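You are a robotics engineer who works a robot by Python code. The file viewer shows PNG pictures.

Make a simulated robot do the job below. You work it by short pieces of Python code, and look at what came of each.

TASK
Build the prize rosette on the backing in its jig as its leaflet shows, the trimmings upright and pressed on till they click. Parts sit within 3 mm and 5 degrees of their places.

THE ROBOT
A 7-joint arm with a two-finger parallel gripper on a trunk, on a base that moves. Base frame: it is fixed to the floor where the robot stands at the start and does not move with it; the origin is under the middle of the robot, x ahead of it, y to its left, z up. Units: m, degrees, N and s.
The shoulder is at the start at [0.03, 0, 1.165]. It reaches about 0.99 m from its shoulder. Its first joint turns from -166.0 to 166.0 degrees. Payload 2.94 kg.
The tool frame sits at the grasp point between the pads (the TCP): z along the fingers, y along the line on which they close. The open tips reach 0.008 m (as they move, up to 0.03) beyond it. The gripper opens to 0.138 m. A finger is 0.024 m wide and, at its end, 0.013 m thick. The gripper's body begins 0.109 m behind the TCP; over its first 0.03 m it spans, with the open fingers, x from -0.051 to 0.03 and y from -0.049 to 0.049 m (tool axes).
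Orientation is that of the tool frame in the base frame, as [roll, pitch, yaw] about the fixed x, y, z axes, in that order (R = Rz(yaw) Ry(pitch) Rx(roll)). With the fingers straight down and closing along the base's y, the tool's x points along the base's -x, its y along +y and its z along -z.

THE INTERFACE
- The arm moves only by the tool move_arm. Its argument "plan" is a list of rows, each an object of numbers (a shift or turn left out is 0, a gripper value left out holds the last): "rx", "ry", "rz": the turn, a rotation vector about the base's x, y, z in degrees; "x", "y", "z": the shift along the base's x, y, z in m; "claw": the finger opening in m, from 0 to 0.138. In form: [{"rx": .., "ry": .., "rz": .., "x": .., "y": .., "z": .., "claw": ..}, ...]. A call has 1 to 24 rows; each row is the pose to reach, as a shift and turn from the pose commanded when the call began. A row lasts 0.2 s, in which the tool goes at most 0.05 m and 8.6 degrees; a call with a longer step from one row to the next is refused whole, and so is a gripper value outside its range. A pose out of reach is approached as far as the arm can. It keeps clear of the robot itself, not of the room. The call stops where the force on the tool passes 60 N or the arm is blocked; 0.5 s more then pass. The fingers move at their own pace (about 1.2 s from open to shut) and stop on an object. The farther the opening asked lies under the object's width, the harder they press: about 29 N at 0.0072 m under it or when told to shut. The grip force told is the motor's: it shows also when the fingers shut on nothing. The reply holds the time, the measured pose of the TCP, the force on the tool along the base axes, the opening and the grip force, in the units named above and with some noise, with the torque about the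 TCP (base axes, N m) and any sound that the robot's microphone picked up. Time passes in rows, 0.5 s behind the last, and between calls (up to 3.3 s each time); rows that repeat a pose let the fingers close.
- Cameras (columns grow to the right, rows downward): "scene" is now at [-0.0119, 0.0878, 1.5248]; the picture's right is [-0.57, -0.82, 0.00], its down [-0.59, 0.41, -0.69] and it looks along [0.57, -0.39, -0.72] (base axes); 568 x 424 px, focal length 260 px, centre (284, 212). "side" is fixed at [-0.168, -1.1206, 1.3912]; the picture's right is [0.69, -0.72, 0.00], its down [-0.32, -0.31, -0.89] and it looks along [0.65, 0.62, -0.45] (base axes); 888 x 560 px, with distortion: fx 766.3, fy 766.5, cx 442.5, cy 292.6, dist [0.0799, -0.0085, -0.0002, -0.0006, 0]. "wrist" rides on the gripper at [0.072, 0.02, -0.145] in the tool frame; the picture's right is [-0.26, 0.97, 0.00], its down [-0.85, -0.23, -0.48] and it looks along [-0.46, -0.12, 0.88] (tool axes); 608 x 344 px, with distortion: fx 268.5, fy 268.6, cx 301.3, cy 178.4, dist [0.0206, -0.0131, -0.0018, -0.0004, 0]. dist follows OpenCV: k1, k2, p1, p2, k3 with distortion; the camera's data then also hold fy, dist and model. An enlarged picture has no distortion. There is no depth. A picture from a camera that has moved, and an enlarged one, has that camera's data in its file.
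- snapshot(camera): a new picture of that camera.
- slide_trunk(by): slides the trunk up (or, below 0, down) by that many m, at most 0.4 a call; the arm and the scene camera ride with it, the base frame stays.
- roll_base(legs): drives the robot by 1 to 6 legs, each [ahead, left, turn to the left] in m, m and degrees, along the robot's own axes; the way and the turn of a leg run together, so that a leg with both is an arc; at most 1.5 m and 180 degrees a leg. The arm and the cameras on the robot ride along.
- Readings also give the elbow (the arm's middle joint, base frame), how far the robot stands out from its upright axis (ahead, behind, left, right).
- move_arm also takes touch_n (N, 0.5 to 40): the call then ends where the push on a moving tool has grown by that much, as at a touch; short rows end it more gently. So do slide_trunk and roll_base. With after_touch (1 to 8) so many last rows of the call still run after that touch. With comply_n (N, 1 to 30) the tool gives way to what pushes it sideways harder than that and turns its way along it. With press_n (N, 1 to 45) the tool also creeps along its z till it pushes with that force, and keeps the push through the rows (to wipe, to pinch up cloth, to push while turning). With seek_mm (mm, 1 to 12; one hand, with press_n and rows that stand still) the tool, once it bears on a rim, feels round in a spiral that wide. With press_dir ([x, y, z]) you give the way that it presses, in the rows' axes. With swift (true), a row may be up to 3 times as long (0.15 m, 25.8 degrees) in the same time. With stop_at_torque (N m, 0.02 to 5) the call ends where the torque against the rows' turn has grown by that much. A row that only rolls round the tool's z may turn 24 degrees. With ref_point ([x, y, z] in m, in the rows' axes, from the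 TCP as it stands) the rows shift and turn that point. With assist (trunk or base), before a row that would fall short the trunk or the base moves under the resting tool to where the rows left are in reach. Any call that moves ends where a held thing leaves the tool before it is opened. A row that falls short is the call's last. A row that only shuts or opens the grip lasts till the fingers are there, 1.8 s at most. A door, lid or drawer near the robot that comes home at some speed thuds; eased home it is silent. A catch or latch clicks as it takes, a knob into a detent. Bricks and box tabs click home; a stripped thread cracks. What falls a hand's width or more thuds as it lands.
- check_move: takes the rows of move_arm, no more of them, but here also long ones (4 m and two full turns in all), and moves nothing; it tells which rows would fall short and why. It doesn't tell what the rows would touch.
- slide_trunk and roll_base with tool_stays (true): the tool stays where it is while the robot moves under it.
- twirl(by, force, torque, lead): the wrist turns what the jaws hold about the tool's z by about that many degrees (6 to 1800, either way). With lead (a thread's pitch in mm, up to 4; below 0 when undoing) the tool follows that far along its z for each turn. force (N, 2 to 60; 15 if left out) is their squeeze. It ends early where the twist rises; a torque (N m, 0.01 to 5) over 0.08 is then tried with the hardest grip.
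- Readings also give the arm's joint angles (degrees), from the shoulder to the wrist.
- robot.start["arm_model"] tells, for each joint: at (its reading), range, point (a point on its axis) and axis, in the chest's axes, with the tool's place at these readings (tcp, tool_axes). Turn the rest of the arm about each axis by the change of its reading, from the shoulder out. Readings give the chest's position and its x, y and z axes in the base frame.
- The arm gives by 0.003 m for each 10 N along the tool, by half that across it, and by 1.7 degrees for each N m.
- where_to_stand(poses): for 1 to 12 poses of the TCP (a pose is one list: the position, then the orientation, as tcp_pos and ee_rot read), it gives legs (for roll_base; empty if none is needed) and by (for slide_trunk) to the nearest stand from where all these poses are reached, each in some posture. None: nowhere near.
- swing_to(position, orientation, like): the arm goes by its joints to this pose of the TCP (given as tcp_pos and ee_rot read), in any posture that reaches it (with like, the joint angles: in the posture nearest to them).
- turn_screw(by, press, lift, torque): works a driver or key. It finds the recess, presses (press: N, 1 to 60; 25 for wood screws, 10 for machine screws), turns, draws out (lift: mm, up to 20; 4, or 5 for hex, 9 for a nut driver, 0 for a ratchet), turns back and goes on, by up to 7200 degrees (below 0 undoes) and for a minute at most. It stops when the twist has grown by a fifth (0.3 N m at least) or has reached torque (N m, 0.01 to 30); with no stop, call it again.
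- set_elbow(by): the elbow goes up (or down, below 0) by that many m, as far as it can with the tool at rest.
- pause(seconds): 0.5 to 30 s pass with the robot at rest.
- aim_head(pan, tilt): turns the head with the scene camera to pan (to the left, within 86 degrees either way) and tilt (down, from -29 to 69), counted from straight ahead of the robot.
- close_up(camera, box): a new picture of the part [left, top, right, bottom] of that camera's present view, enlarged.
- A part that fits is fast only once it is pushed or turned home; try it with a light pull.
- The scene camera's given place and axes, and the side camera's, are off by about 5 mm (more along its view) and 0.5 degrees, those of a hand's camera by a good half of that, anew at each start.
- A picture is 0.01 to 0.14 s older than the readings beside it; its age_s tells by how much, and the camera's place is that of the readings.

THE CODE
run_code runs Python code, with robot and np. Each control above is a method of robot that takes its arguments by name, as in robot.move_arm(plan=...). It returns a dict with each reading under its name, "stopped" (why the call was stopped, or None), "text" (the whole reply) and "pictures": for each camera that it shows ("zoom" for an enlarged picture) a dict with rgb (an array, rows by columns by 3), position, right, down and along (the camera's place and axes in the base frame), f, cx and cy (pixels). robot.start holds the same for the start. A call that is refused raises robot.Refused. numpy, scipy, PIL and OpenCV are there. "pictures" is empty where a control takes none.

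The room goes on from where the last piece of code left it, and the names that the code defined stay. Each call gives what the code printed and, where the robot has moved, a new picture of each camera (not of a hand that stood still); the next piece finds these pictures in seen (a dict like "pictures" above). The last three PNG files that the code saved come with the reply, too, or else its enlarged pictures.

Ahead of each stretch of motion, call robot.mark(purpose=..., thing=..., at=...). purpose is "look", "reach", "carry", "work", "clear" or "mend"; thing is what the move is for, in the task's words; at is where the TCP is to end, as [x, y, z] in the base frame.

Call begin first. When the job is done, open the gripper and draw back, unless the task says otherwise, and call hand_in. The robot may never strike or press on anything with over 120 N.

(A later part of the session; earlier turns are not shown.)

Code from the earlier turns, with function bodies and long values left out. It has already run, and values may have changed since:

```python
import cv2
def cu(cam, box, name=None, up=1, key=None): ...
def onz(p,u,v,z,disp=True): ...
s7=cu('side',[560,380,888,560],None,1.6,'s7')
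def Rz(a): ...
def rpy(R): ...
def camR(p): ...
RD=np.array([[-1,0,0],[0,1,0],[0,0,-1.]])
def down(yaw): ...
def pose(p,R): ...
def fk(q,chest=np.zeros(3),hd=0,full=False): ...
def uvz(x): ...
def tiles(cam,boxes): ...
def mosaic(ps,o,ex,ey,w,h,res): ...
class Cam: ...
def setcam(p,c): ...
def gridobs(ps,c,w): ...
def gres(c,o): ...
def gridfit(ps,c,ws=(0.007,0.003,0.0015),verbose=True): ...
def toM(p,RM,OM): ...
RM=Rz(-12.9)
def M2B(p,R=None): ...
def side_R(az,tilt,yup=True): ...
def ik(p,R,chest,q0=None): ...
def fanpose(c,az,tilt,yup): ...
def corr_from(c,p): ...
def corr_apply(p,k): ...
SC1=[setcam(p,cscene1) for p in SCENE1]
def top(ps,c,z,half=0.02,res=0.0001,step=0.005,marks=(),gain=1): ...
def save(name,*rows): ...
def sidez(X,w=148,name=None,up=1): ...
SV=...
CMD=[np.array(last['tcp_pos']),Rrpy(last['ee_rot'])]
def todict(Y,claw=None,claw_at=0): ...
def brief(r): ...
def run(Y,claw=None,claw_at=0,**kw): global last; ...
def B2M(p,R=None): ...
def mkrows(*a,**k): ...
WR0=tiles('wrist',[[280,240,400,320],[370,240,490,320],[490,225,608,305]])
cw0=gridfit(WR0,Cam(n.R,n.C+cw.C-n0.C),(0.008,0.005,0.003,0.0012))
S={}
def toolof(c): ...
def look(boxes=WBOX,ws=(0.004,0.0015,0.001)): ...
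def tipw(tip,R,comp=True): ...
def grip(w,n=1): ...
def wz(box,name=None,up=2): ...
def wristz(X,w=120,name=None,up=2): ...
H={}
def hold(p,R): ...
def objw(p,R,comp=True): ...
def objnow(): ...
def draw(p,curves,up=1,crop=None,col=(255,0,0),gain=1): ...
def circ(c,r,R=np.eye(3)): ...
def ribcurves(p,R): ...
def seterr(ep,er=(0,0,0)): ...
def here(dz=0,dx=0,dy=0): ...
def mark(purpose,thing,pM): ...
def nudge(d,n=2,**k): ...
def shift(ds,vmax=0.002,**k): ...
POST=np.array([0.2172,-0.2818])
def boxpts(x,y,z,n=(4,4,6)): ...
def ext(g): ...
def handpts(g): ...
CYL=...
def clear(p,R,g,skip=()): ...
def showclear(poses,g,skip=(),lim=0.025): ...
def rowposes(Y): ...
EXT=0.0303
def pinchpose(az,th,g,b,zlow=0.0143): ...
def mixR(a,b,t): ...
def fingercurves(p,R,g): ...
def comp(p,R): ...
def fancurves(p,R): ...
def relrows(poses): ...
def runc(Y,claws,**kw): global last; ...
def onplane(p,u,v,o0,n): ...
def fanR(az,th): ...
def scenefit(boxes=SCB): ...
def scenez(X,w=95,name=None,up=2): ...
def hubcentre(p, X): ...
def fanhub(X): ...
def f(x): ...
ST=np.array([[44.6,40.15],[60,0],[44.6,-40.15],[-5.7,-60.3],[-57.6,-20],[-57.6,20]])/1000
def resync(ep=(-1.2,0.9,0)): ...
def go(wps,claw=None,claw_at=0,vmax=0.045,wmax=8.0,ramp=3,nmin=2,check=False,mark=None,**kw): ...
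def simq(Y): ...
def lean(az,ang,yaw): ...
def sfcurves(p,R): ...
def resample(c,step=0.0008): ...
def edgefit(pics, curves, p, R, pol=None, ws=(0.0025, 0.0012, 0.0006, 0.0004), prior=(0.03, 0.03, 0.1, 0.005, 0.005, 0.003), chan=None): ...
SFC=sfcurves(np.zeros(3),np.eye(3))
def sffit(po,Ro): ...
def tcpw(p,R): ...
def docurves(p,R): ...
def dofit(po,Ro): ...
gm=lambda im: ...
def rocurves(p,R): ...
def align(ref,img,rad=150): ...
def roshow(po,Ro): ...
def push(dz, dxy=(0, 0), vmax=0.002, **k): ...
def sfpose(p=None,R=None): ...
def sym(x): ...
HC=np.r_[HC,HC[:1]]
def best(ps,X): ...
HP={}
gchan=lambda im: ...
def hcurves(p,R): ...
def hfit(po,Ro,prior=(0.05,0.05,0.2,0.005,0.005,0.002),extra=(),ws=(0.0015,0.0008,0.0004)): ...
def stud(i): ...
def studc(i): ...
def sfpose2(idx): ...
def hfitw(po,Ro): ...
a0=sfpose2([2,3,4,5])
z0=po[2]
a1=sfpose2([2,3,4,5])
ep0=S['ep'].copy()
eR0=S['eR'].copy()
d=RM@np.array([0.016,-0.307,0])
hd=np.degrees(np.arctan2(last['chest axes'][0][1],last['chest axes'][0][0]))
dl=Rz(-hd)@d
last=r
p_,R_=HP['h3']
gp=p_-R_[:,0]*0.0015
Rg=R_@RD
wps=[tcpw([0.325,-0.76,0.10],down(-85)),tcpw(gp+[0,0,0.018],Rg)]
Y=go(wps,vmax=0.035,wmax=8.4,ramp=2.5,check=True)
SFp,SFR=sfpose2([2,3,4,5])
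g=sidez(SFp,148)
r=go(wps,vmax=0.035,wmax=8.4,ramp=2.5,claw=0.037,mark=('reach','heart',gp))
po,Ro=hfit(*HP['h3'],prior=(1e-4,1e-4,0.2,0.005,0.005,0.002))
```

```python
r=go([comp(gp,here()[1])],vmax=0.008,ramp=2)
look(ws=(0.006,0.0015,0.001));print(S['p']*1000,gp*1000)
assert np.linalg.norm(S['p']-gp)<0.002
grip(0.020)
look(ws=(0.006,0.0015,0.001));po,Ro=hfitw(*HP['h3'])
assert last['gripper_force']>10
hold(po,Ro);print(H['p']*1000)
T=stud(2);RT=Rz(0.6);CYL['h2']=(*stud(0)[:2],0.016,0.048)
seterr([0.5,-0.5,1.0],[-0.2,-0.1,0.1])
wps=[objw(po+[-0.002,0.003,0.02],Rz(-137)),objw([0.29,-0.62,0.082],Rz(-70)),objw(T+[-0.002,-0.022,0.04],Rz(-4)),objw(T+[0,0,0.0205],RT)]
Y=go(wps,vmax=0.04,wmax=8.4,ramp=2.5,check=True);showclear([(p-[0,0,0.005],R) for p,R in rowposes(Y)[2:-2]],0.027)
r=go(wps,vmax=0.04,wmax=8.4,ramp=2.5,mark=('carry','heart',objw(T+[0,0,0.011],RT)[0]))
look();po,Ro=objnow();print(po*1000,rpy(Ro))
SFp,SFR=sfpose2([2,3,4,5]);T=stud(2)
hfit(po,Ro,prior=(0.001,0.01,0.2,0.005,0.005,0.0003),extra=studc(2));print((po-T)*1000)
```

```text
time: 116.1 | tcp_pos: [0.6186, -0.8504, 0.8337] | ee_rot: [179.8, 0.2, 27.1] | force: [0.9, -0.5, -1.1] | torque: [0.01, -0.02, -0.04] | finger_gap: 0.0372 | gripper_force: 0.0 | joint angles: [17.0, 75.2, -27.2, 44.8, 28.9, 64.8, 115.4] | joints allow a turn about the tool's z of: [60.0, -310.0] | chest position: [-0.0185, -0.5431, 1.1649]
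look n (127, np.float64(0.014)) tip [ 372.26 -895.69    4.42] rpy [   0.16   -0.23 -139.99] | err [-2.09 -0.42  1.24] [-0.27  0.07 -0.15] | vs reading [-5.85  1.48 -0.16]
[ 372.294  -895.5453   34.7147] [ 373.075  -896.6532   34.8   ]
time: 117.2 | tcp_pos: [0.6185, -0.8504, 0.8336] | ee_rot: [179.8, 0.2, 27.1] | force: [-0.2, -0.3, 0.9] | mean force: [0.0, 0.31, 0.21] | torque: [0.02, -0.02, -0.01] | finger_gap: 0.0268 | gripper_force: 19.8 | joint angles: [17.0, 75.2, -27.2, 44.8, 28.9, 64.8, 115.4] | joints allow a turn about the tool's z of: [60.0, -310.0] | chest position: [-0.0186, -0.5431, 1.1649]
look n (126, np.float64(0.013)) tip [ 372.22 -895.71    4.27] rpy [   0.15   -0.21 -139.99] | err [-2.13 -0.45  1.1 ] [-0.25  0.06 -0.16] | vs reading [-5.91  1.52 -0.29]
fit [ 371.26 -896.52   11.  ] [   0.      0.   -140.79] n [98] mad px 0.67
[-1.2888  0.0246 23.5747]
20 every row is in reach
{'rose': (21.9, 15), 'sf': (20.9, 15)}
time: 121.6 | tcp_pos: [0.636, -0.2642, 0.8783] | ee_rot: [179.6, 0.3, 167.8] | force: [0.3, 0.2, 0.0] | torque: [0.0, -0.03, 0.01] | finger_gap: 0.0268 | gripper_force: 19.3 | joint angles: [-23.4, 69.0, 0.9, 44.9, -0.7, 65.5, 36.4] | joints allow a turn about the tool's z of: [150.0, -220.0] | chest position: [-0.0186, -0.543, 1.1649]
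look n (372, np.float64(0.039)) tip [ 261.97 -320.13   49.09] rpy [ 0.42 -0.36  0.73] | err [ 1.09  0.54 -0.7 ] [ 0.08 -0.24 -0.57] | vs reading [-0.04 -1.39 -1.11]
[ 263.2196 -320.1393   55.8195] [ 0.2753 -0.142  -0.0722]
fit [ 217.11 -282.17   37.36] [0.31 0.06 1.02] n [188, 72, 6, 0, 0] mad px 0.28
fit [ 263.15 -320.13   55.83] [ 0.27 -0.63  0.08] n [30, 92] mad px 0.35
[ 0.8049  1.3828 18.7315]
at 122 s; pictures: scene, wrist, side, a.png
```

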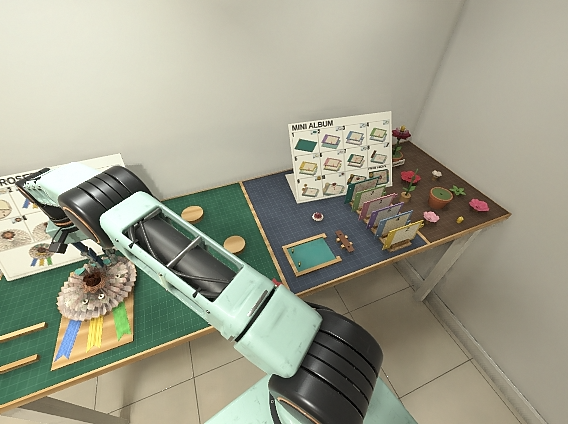

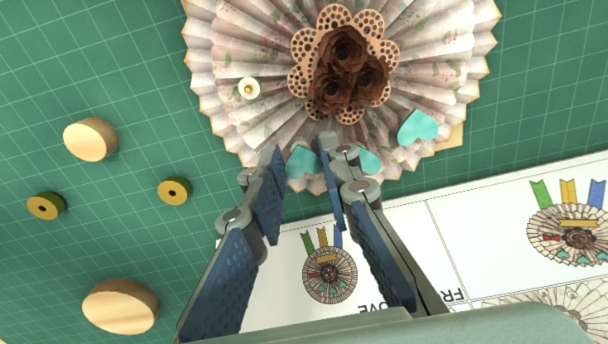

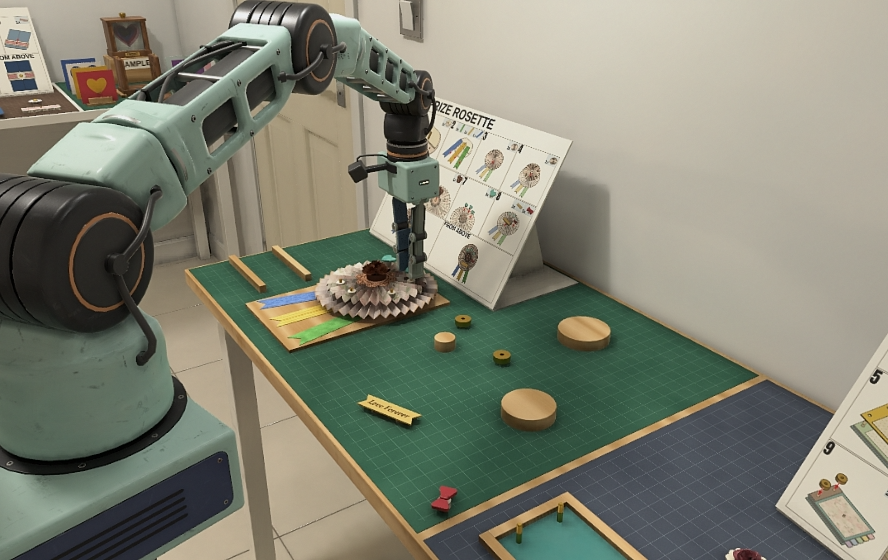

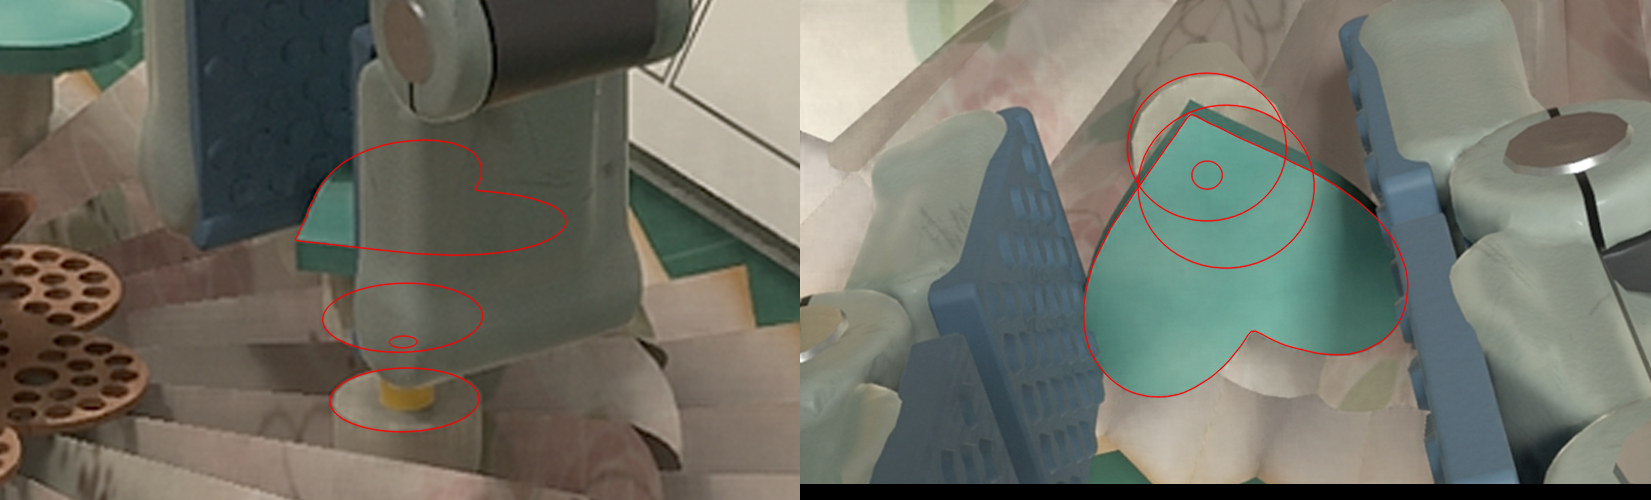

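```python
mark('work','heart',objw(T+[0,0,0.011],RT)[0])
po,Ro=push(-0.0115,(-0.0004,-0.0011),vmax=0.002,touch_n=8)
snap='snap' in last['text']
a0=sfpose2([3,4,5]);z0=po[2];print((po-T)*1000)
if snap:
    po,Ro=push(S['ep'][2]+0.0015,vmax=0.003);a1=sfpose2([3,4,5])
    print('heart rose',(po[2]-z0)*1000,'stud rose',((a1[0]+a1[1]@[*ST[2],0])-(a0[0]+a0[1]@[*ST[2],0]))*1000)
hfit(po,Ro,prior=(0.001,0.01,0.2,0.005,0.005,0.001),extra=studc(2))
wr0=[setcam(p,cw0) for p in WR0]
save('b.png',[top(SV['ban'],[0.065,-0.595],0.0095,(0.032,0.048),0.00012),top(best(SC1,np.array([0.065,-0.595,0])),[0.065,-0.595],0.0095,(0.032,0.048),0.00012)],[top(SV['bow'],[0.03,-0.775],0.011,0.022),top(wr0[0],[0.03,-0.775],0.011,0.022),top(wr0[0],[0.065,-0.595],0.0095,(0.032,0.048),0.00012)])
```

```text
time: 123.2 | tcp_pos: [0.6382, -0.2651, 0.8702] | ee_rot: [179.4, 0.5, 168.1] | force: [-0.4, 0.0, 4.3] | torque: [-0.05, 0.02, -0.02] | finger_gap: 0.0268 | gripper_force: 19.5 | joint angles: [-23.3, 69.7, 0.9, 45.0, -0.8, 64.8, 36.1] | joints allow a turn about the tool's z of: [150.0, -220.0] | chest position: [-0.019, -0.5441, 1.1651] | heard: snap
look n (333, np.float64(0.038)) tip [ 261.74 -320.84   41.18] rpy [ 0.46 -0.37  1.04] | err [1.24 0.91 2.89] [ 0.12 -0.25 -0.26] | vs reading [-0.26 -0.01  0.53]
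obj [ 262.98 -320.85   47.91] [ 0.32 -0.16  0.24]
fit [ 217.2  -281.77   37.23] [0.32 0.64 1.16] n [148, 55, 0, 0, 0] mad px 0.23
[ 0.568   0.6713 10.8242]
time: 124.0 | tcp_pos: [0.6364, -0.2656, 0.8719] | ee_rot: [179.5, 0.5, 168.1] | force: [-0.6, 0.4, -1.4] | torque: [-0.05, 0.0, 0.02] | finger_gap: 0.0268 | gripper_force: 19.6 | joint angles: [-23.4, 69.3, 0.9, 45.4, -0.8, 64.7, 36.1] | joints allow a turn about the tool's z of: [150.0, -220.0] | chest position: [-0.0185, -0.5439, 1.1649]
look n (348, np.float64(0.039)) tip [ 261.57 -320.98   43.2 ] rpy [ 0.38 -0.45  1.06] | err [1.04 0.82 0.52] [ 0.03 -0.33 -0.24] | vs reading [-0.4   0.23 -1.47]
obj [ 262.81 -320.97   49.94] [ 0.23 -0.23  0.26]
fit [ 216.93 -281.95   38.84] [ 0.48 -0.    1.27] n [148, 55, 0, 0, 0] mad px 0.27
heart rose 2.0236250537251923 stud rose [-0.1824 -0.0879  1.9964]
fit [ 262.77 -320.96   49.93] [ 0.23 -0.67  0.41] n [34, 91] mad px 0.29
at 124 s; pictures: scene, wrist, side, a.png, b.png
```

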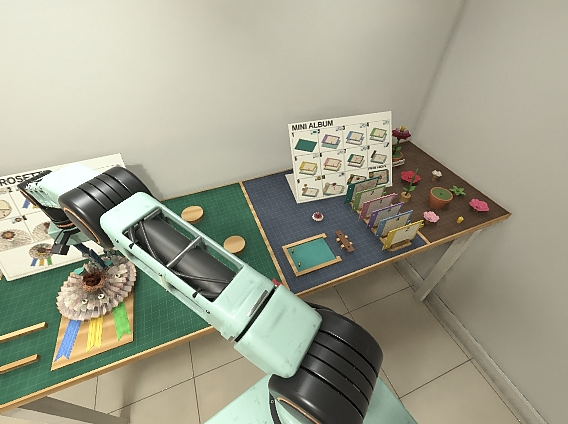

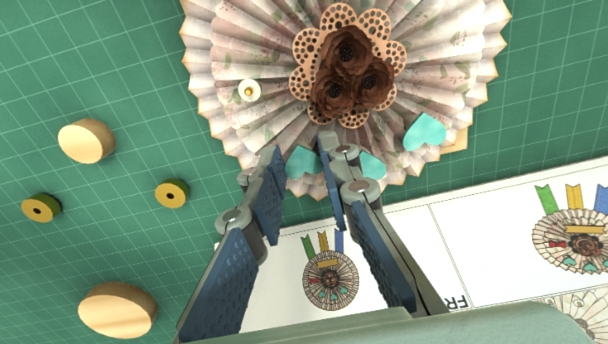

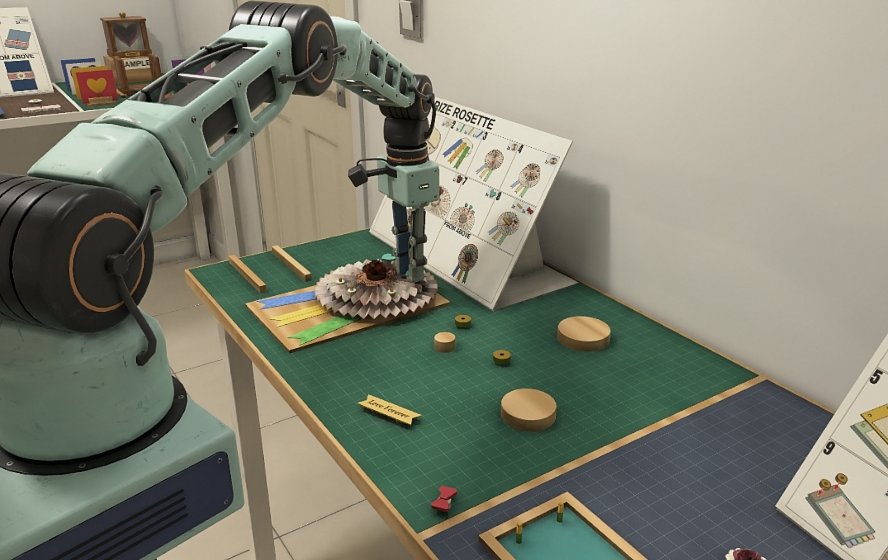

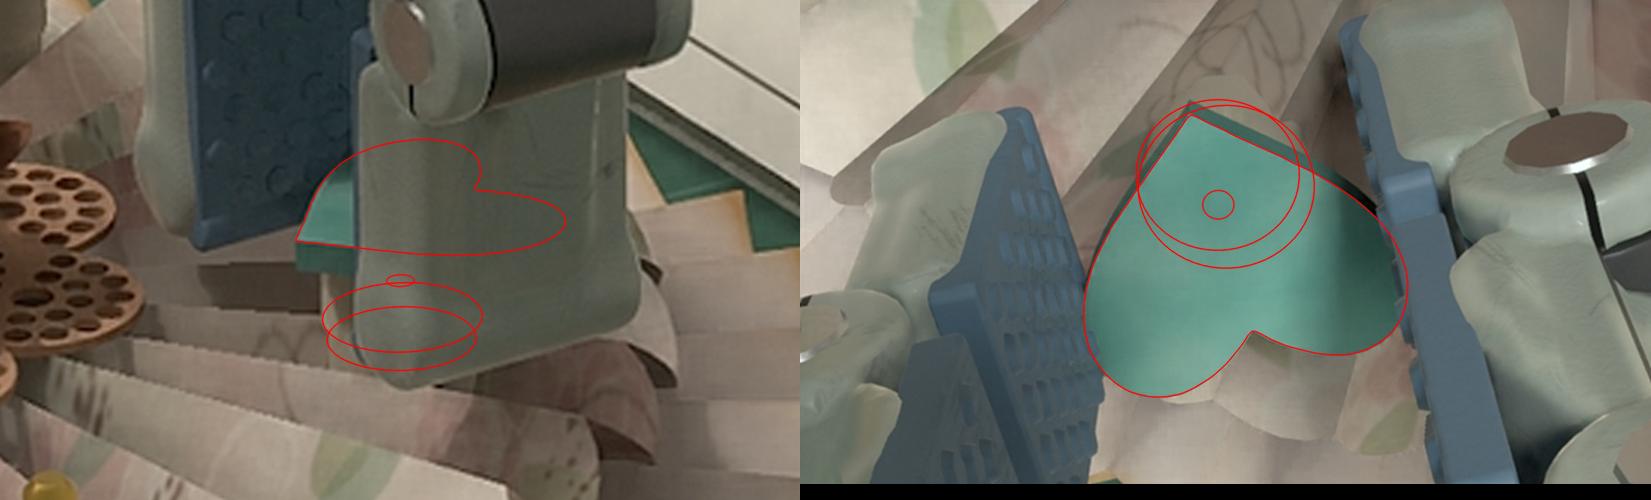

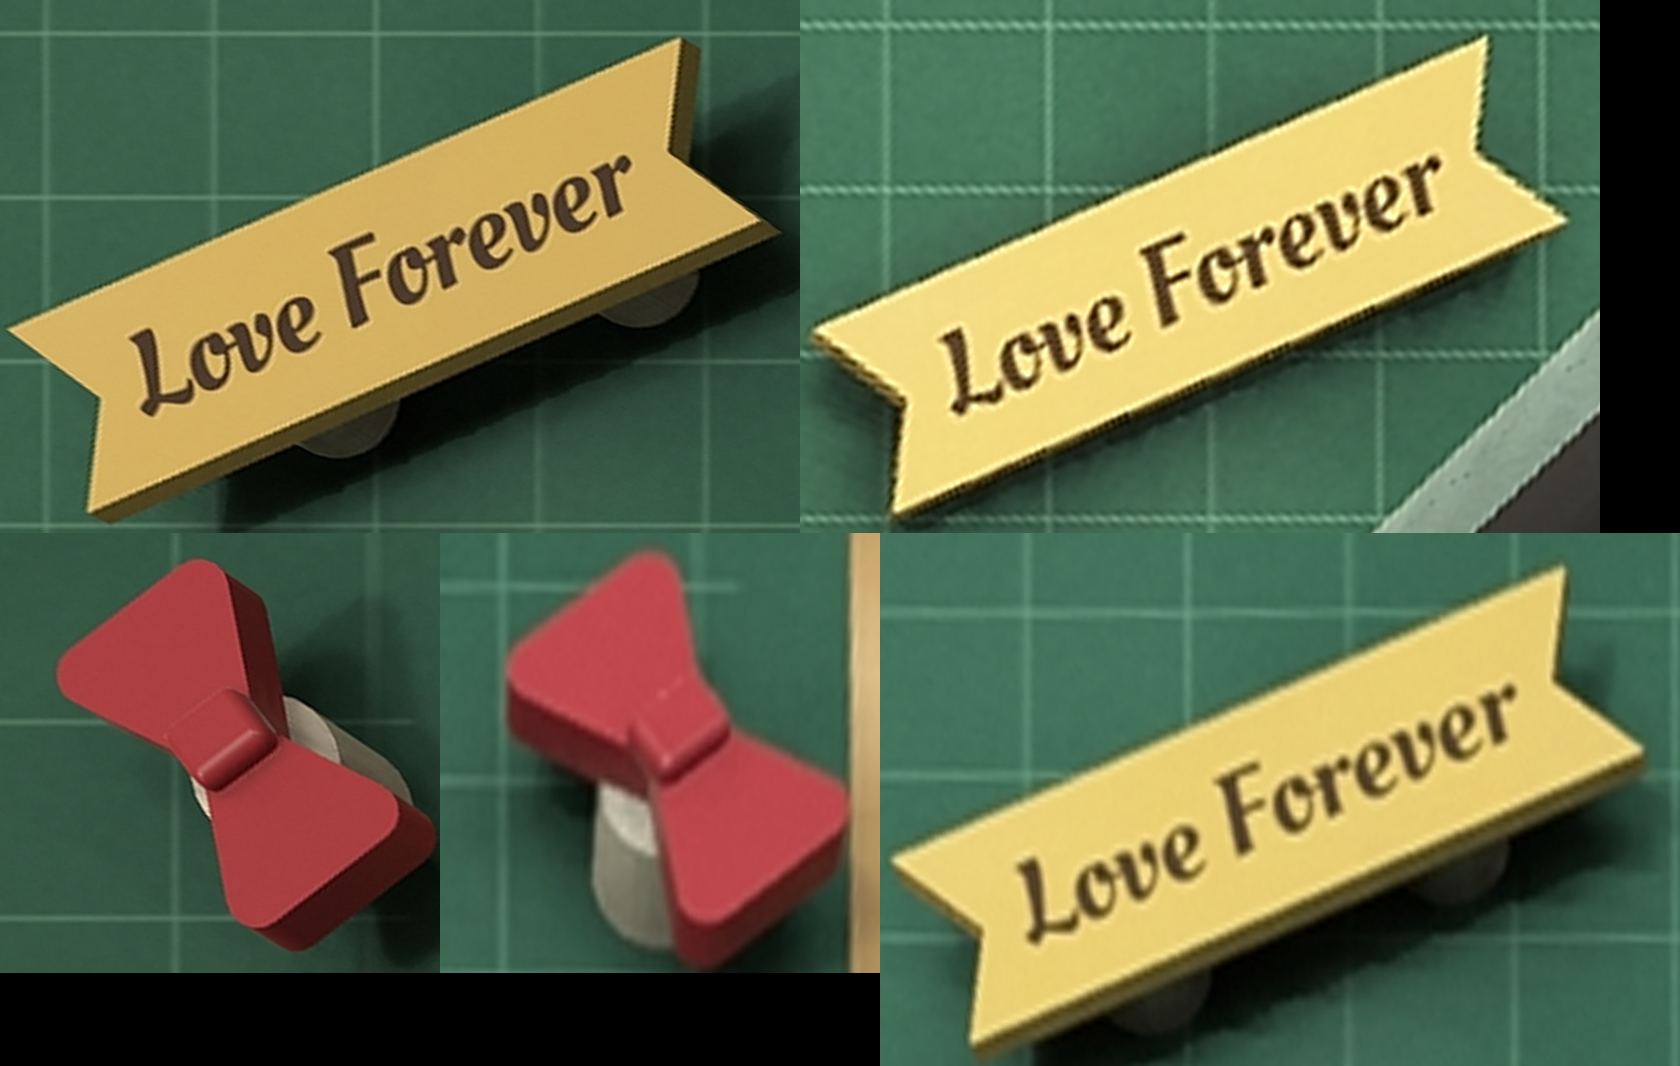

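```python
mark('clear','heart',here(0.03)[0])
pc,Rc=here();piv=np.array([*POST,0]);Rr=Rz(-0.8)
pe=piv+Rr@(pc-piv)+[0.0002,0.0001,-0.0023]
runc(relrows([(pe,Rr@Rc)]*3),[None,None,0.032])
CYL['h3']=(*stud(2)[:2],0.016,0.048)
BC=np.array([[12,44.15,0],[0,37.2,0],[-12,44.15,0],[-12,-44.15,0],[0,-37.2,0],[12,-44.15,0],[12,44.15,0]])/1000
def bcurves(p,R): return [p+BC@R.T]+[circ(p+R@[0,s_*0.02,-0.0096],0.0075,R) for s_ in (1,-1)]
rchan=lambda im:im[...,0]/100
BP=edgefit([SV['ban'],best(SC1,np.array([0.065,-0.595,0])),wr0[0]],[BC],np.array([0.064,-0.5933,0.0096]),Rz(23.4),ws=(0.001,0.0005),prior=(1e-4,1e-4,0.2,0.005,0.005,0.002),chan=rchan)
gp=BP[0].copy();gp[2]=0.004+EXT;Rg=BP[1]@Rz(-90)@RD
seterr([-0.8,0.3,1.2],[0,-0.1,0])
wps=[here(0.018,0,-0.001),tcpw([0.16,-0.46,0.095],down(-35)),tcpw(gp+[0.002,0.003,0.03],Rg),tcpw(gp+[0,0,0.0015],Rg)]
Y=go(wps,vmax=0.035,check=True);showclear(rowposes(Y)[2:],0.036,skip=('ban',))
r=go(wps,vmax=0.035,claw=0.036,claw_at=0.4,mark=('reach','banner',gp))
look(ws=(0.006,0.0015,0.001));print(S['p']*1000,gp*1000)
def bfit(po,Ro,prior=(0.02,0.02,0.2,0.005,0.005,0.001),extra=()):
    g1=sidez(po,148);f1=wristz(po,250)
    po,Ro=edgefit([g1,f1],[BC],po,Ro,ws=(0.0015,0.0008,0.0004),prior=prior,chan=lambda im:(im[...,0]*2-im[...,2])/100)
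    save('a.png',[draw(g1,bcurves(po,Ro)+list(extra),2,(po-[0,0,0.004],800,500),gain=1.3),draw(f1,bcurves(po,Ro)+list(extra),1.4,gain=1.3)]);return po,Ro
bfit(*BP)
SFp,SFR=sfpose2([3,4,5])
```

```text
time: 125.0 | tcp_pos: [0.6361, -0.2664, 0.8718] | ee_rot: [179.7, 0.4, 167.6] | force: [0.4, -0.2, -0.4] | mean force: [0.23, 0.09, -0.52] | torque: [-0.01, -0.01, 0.0] | finger_gap: 0.0322 | gripper_force: 0.2 | joint angles: [-23.5, 69.3, 0.7, 45.7, -0.7, 64.5, 36.8] | joints allow a turn about the tool's z of: [150.0, -220.0] | chest position: [-0.0186, -0.5439, 1.165]
fit [  63.68 -593.7     9.97] [-0.   -0.   23.48] n [290, 290, 290] mad px 0.25
14 every row is in reach
{'rose': (18.8, 0), 'sf': (18.4, 0), 'h3': (13.7, 0), 'table': (4.1, 11)}
time: 128.3 | tcp_pos: [0.3833, -0.4857, 0.8358] | ee_rot: [180.0, 0.2, 100.4] | force: [-0.3, -0.9, -1.1] | torque: [0.0, -0.02, 0.02] | finger_gap: 0.0365 | gripper_force: 0.0 | joint angles: [-17.3, 37.3, -9.7, 126.4, 19.2, 17.6, 71.1] | joints allow a turn about the tool's z of: [140.0, -320.0] | chest position: [-0.0185, -0.5439, 1.165]
look n (263, np.float64(0.017)) tip [  63.91 -592.76    5.28] rpy [ -0.04  -0.22 -66.74] | err [-0.6   1.35  0.98] [-0.22 -0.15 -0.22] | vs reading [-3.13 -0.88  0.2 ]
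[  63.8864 -592.6468   35.5827] [  63.684  -593.6966   34.3   ]
fit [  63.68 -593.63    9.94] [-0.05 -0.1  23.48] n [203, 290] mad px 0.28
fit [ 217.36 -281.79   37.84] [-0.12  0.03  1.92] n [38, 0, 0, 0, 0] mad px 0.27
at 128 s; pictures: scene, wrist, side, a.png
```

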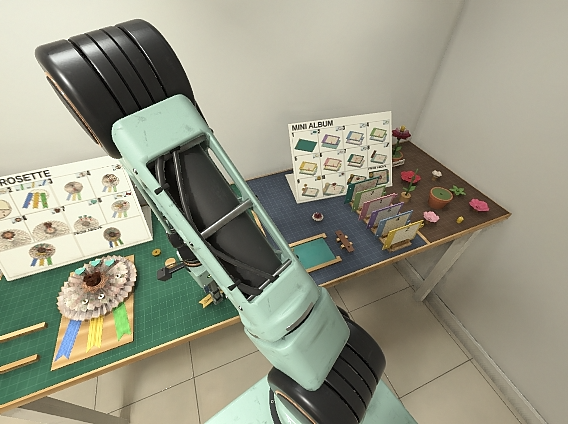

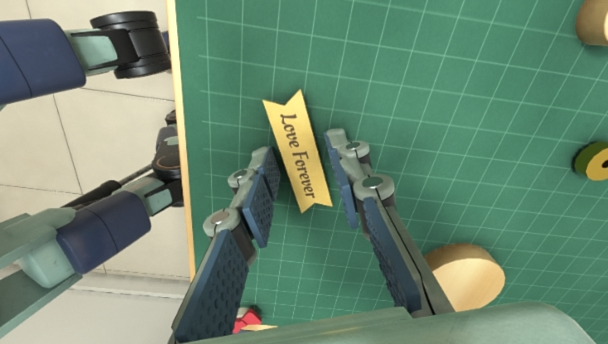

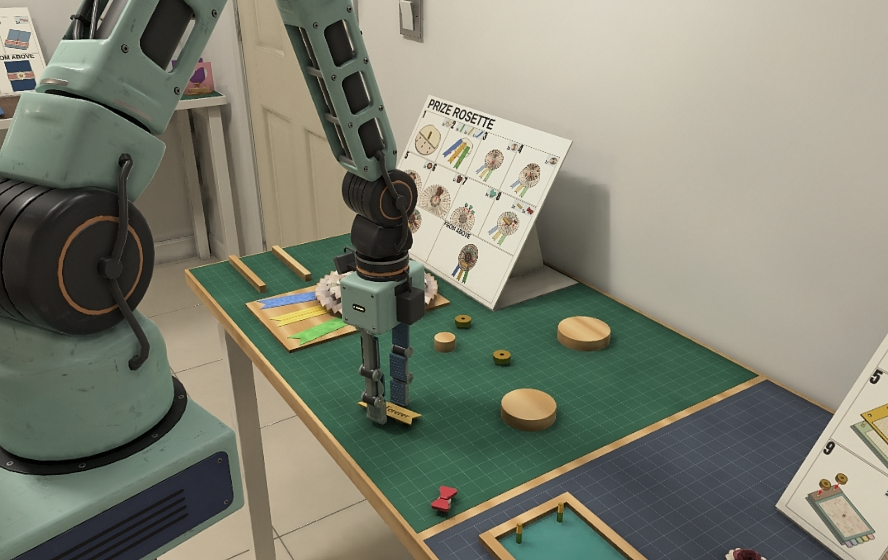

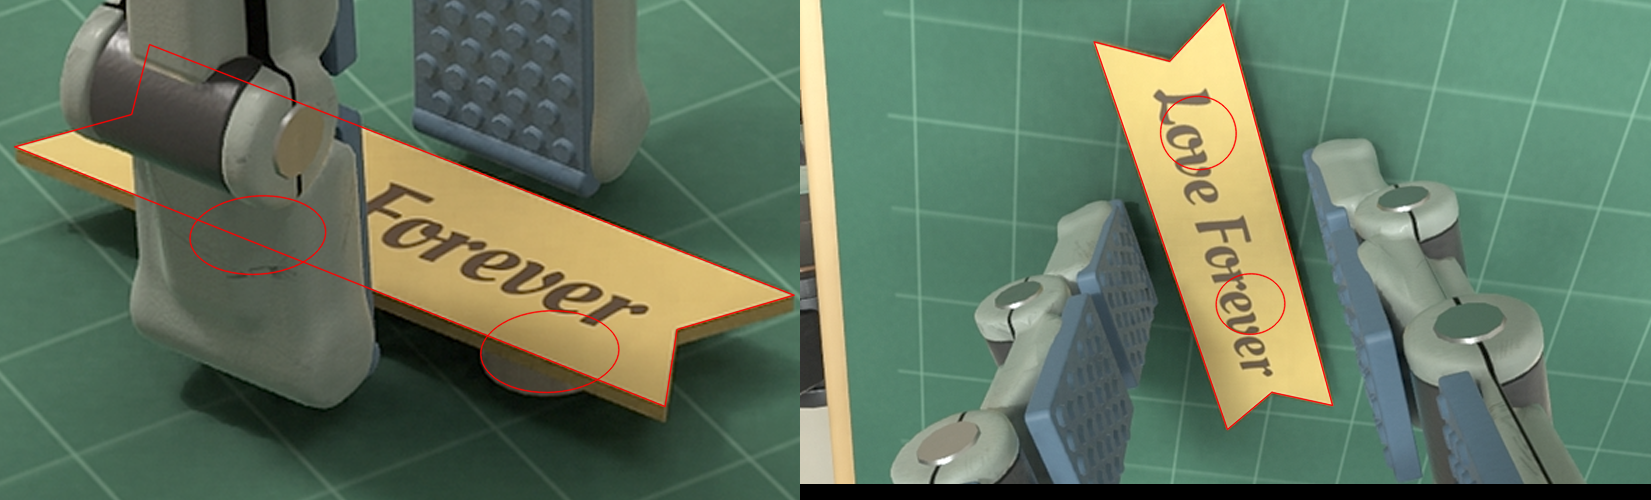

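```python
def bcurves(p,R): return [p+BC@R.T]+[circ(p+R@[0,s_*0.02,-0.010],0.0075,R) for s_ in (1,-1)]
SFp=np.array([0.2172,-0.2818,0.037]);SFR=Rz(0.5)
SCB2=[[0,335,96,407],[110,290,206,362],[90,225,186,297]]
scenefit(SCB2);sz=scenez(SFp)
SFp,SFR=edgefit([sz],SFC[5:],SFp,SFR,ws=(0.002,0.001,0.0005),prior=(1e-4,1e-4,0.1,0.005,0.005,0.00003))
nudge([-0.0001,-0.0008,-0.0012],2,claw=0.018)
look();po,Ro=bfit(*BP,prior=(1e-3,1e-3,0.2,0.005,0.005,0.001))
assert last['gripper_force']>10
hold(po,Ro);print(H['p']*1000)
T=(stud(4)+stud(5))/2;RT=Rz(rpy(SFR)[2])
seterr([0.4,0.6,0.5],[-0.15,-0.15,-0.1])
wps=[objw(po+[0.001,0.004,0.025],Rz(22.5)),objw([0.115,-0.43,0.076],Rz(11)),objw(T+[-0.002,-0.008,0.034],RT),objw(T+[0,0,0.0200],RT)]
Y=go(wps,vmax=0.035,check=True);showclear(rowposes(Y)[2:],0.024,skip=('ban',))
r=go(wps,vmax=0.035,mark=('carry','banner',objw(T+[0,0,0.010],RT)[0]))
look(ws=(0.006,0.0015,0.001));po,Ro=objnow();print(po*1000,rpy(Ro))
SFp,SFR=edgefit([sz,sidez(SFp,148)]+S['tiles'],SFC[5:],SFp,SFR,ws=(0.001,0.0005),prior=(1e-3,1e-3,0.1,0.005,0.005,0.001));T=(stud(4)+stud(5))/2
po,Ro=bfit(po,Ro,extra=studc(4)+studc(5));print((po-T)*1000)
```

```text
gridfit n 324 mad mm 0.011 dC [-1.2034 -0.3539 -0.1539] dR [ 0.02   -0.0095  0.0046]
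fit [ 217.67 -282.05   37.  ] [-0.    0.    0.03] n [152] mad px 0.23
time: 128.8 | tcp_pos: [0.3839, -0.4877, 0.8347] | ee_rot: [180.0, 0.2, 100.4] | force: [-0.1, -0.3, -0.9] | torque: [0.02, 0.03, -0.02] | finger_gap: 0.0239 | gripper_force: 14.8 | joint angles: [-17.1, 37.3, -9.7, 126.5, 19.1, 17.5, 70.9] | joints allow a turn about the tool's z of: [140.0, -320.0] | chest position: [-0.0186, -0.544, 1.165]
look n (261, np.float64(0.015)) tip [  63.48 -594.07    5.45] rpy [ -0.04  -0.23 -66.74] | err [-0.94  0.84  2.35] [-0.22 -0.16 -0.22] | vs reading [-3.79 -0.78 -1.35]
fit [  63.64 -594.57   10.14] [ 0.   -0.02 23.  ] n [200, 235] mad px 0.27
[-0.5395 -0.0512 25.6121]
14 every row is in reach
{'rose': (6.5, 11), 'sf': (8.2, 11)}
time: 132.0 | tcp_pos: [0.544, -0.2056, 0.883] | ee_rot: [-179.7, 0.5, 77.3] | force: [0.0, 0.1, -0.6] | torque: [0.02, 0.0, 0.02] | finger_gap: 0.0239 | gripper_force: 17.6 | joint angles: [-43.4, 60.6, -21.5, 65.3, 21.9, 58.4, 123.3] | joints allow a turn about the tool's z of: [60.0, -330.0] | chest position: [-0.0185, -0.5439, 1.165]
look n (253, np.float64(0.016)) tip [ 159.07 -282.99   53.22] rpy [ -0.28  -0.48 -89.77] | err [-0.52 -0.7   1.41] [-0.4   0.08 -0.16] | vs reading [-3.28 -0.16  0.47]
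[ 159.0442 -283.4928   57.917 ] [-0.2492  0.2286 -0.0321]
fit [ 217.97 -282.38   36.98] [ 0.    0.   -0.21] n [156, 83, 12, 0, 0, 43] mad px 0.44
fit [ 159.16 -283.4    58.24] [-0.12 -0.02 -0.04] n [185, 210] mad px 0.29
[-1.2099 -1.2333 21.2578]
at 132 s; pictures: scene, wrist, side, a.png
```

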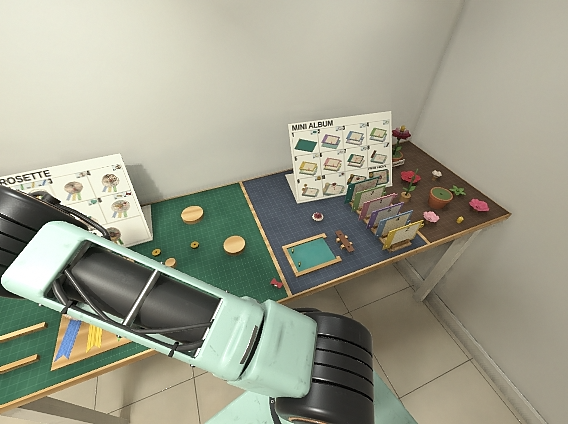

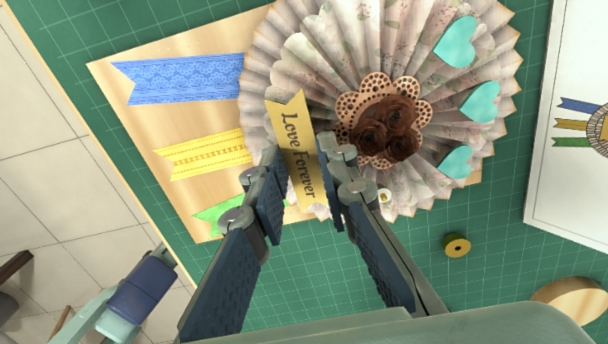

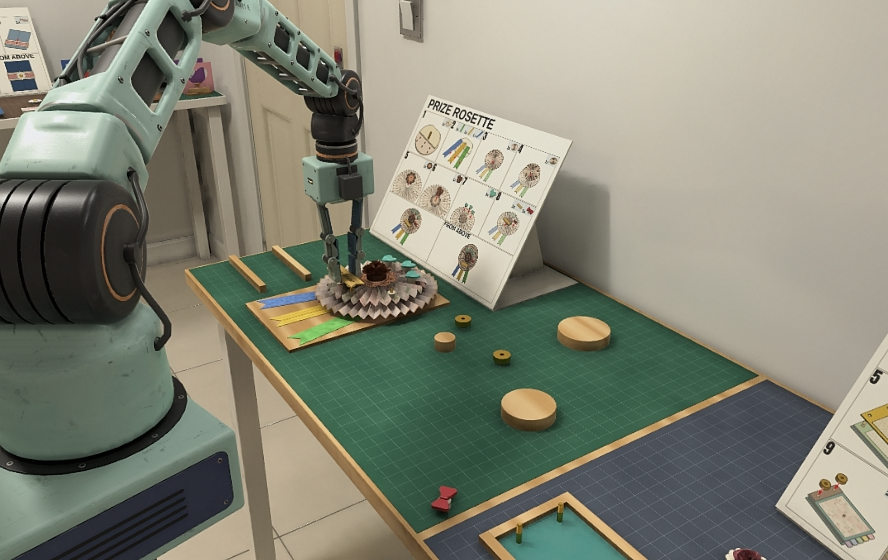

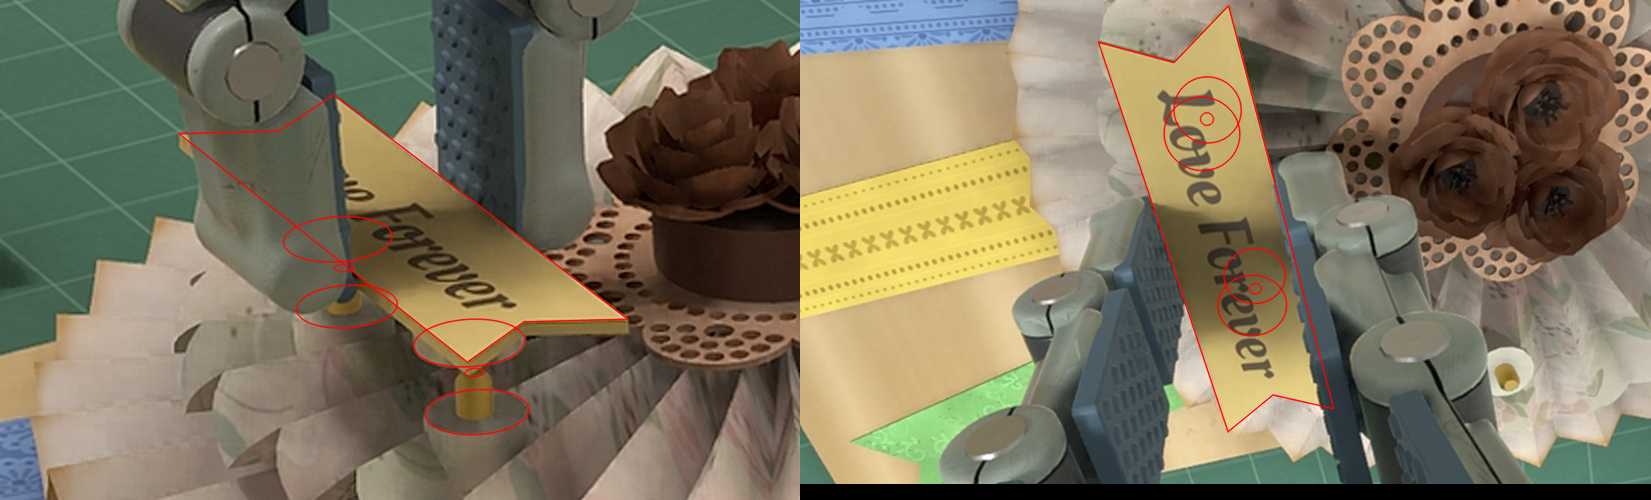

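```python
hold(po,Ro)
mark('work','banner',objw(T+[0,0,0.010],RT)[0])
po,Ro=push(-0.0142,(0.0010,0.0012),vmax=0.002,touch_n=8)
print((po-T)*1000)
po,Ro=bfit(po,Ro,extra=studc(4)+studc(5))
```

```text
time: 134.0 | tcp_pos: [0.5476, -0.2028, 0.8734] | ee_rot: [-179.7, 0.5, 77.3] | force: [-3.5, -1.2, 7.2] | torque: [-0.05, -0.03, -0.03] | finger_gap: 0.0239 | gripper_force: 17.6 | joint angles: [-43.2, 62.2, -21.3, 64.1, 22.2, 57.9, 123.5] | joints allow a turn about the tool's z of: [60.0, -330.0] | chest position: [-0.0194, -0.5443, 1.1651] | heard: snap
look n (221, np.float64(0.014)) tip [ 160.1  -280.36   42.23] rpy [ -0.26  -0.39 -89.78] | err [-0.51  0.69  4.62] [-0.31  0.05 -0.18] | vs reading [-4.05 -0.12 -0.48]
obj [ 160.19 -280.77   47.25] [-0.03 -0.04 -0.06]
[-0.1823  1.395  10.2657]
fit [ 160.15 -280.81   47.07] [-0.02  0.01 -0.04] n [193, 221] mad px 0.26
at 134 s; pictures: scene, wrist, side, a.png
```

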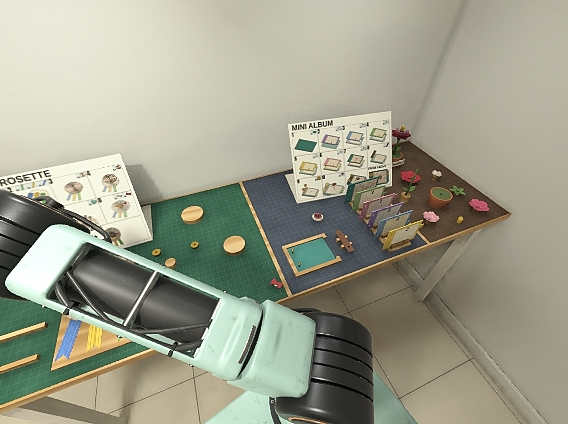

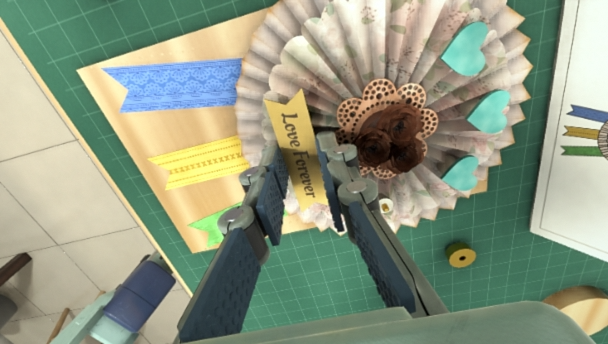

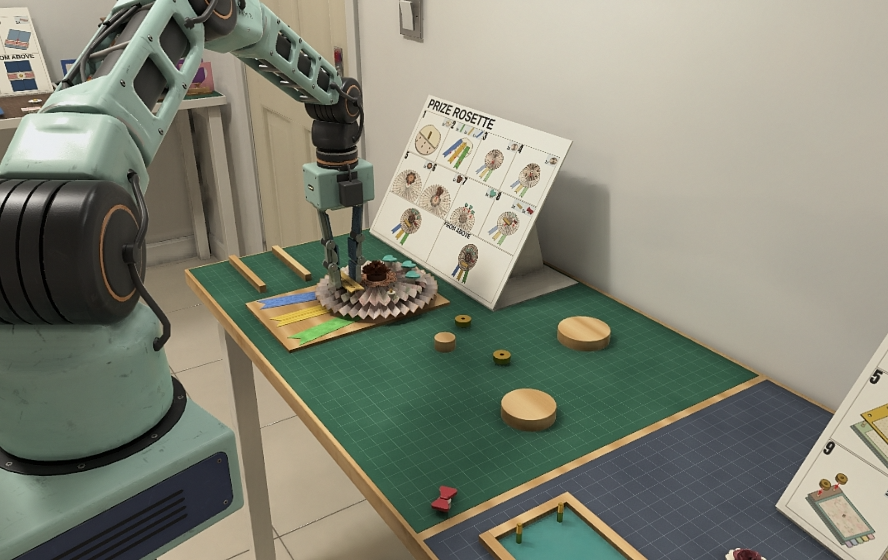

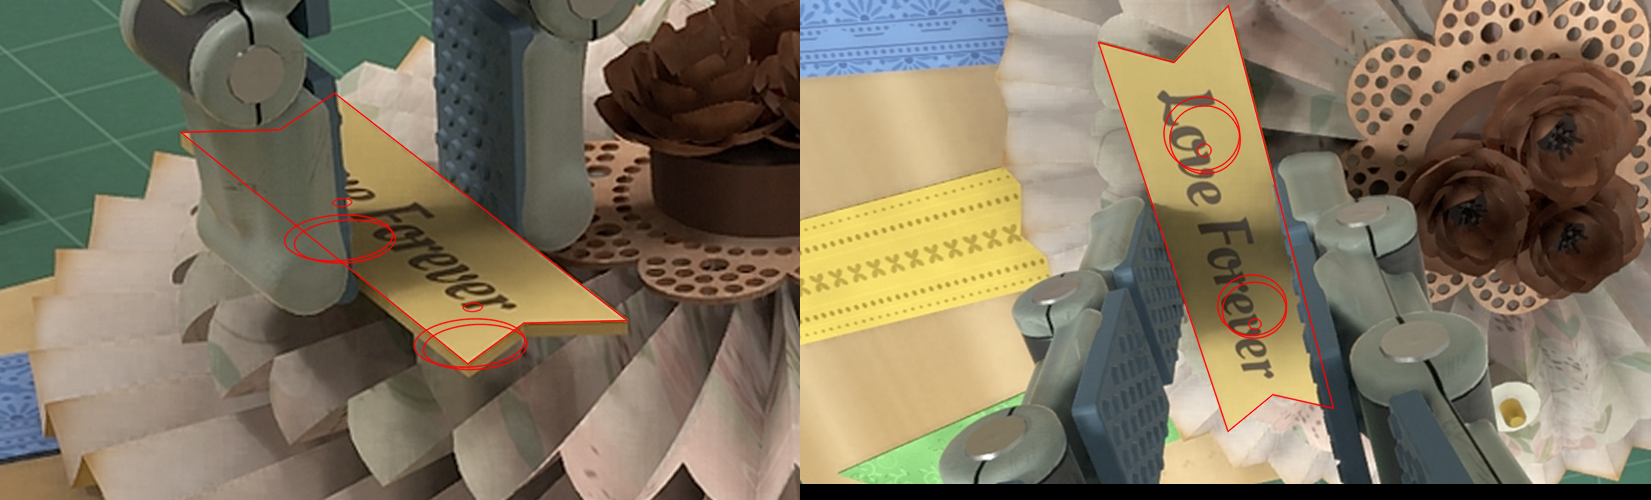

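```python
RSC=[HC+[*ST[i],0.011] for i in range(3)]+[SFC[5]]
def rosfit(cur=RSC):
    return edgefit([sidez(SFp,148),wristz(SFp+[0.04,0,0.01],300)],cur,SFp,SFR,ws=(0.002,0.001,0.0005),chan=gchan)
a0=rosfit();z0=objnow()[0][2]
po,Ro=push(0.0048,(-0.0002,-0.0004),vmax=0.003);a1=rosfit()
m_=np.r_[(ST[4]+ST[5])/2,0]
print('banner rose',(po[2]-z0)*1000,'studs rose',((a1[0]+a1[1]@m_)-(a0[0]+a0[1]@m_))*1000)
print('banner in rosette',a1[1].T@(po-a1[0])*1000)
im=top(SV['bow'],[0.03,-0.775],0.012,0.022).astype(float)
m=(cv2.GaussianBlur(im[...,0]-im[...,1],(0,0),1.0)>92).astype(np.uint8);m=cv2.morphologyEx(m,cv2.MORPH_CLOSE,cv2.getStructuringElement(cv2.MORPH_ELLIPSE,(31,31)))
ct=np.concatenate(cv2.findContours(m,cv2.RETR_EXTERNAL,cv2.CHAIN_APPROX_NONE)[0])[:,0]+.5
XY=np.c_[0.03+0.022-ct[:,1]*1e-4,-0.775+0.022-ct[:,0]*1e-4]
rc=cv2.minAreaRect((XY*1000).astype(np.float32));print(rc)
save('a.png',[im.astype(np.uint8),np.dstack([m*255]*3),top(wr0[0],[0.03,-0.775],0.012,0.022)])
```

```text
fit [ 218.02 -281.64   36.74] [ 0.02 -0.43 -0.71] n [337, 249] mad px 0.25
time: 134.8 | tcp_pos: [0.5476, -0.2049, 0.8737] | ee_rot: [-179.4, 0.4, 77.4] | force: [-3.6, 1.8, -0.2] | torque: [0.04, 0.16, 0.02] | finger_gap: 0.0239 | gripper_force: 17.9 | joint angles: [-43.0, 62.0, -21.2, 64.0, 22.2, 58.3, 123.3] | joints allow a turn about the tool's z of: [60.0, -330.0] | chest position: [-0.0187, -0.5438, 1.1649]
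look n (220, np.float64(0.015)) tip [ 160.43 -280.62   43.19] rpy [ -0.47  -0.42 -89.68] | err [0.13 0.84 0.78] [-0.35  0.26 -0.08] | vs reading [-5.37 -0.41  1.13]
obj [ 160.54 -281.03   48.21] [-0.06  0.17  0.04]
fit [ 218.33 -281.68   36.99] [-0.01 -0.15 -0.6 ] n [342, 246] mad px 0.27
banner rose 0.9604877057693972 studs rose [ 0.3114 -0.1533  0.5188]
banner in rosette [-57.7637   0.0386  11.3769]
((30.314376831054688, -776.8009643554688), (33.53919982910156, 19.559940338134766), 37.36664962768555)
at 135 s; pictures: scene, wrist, side, a.png
```

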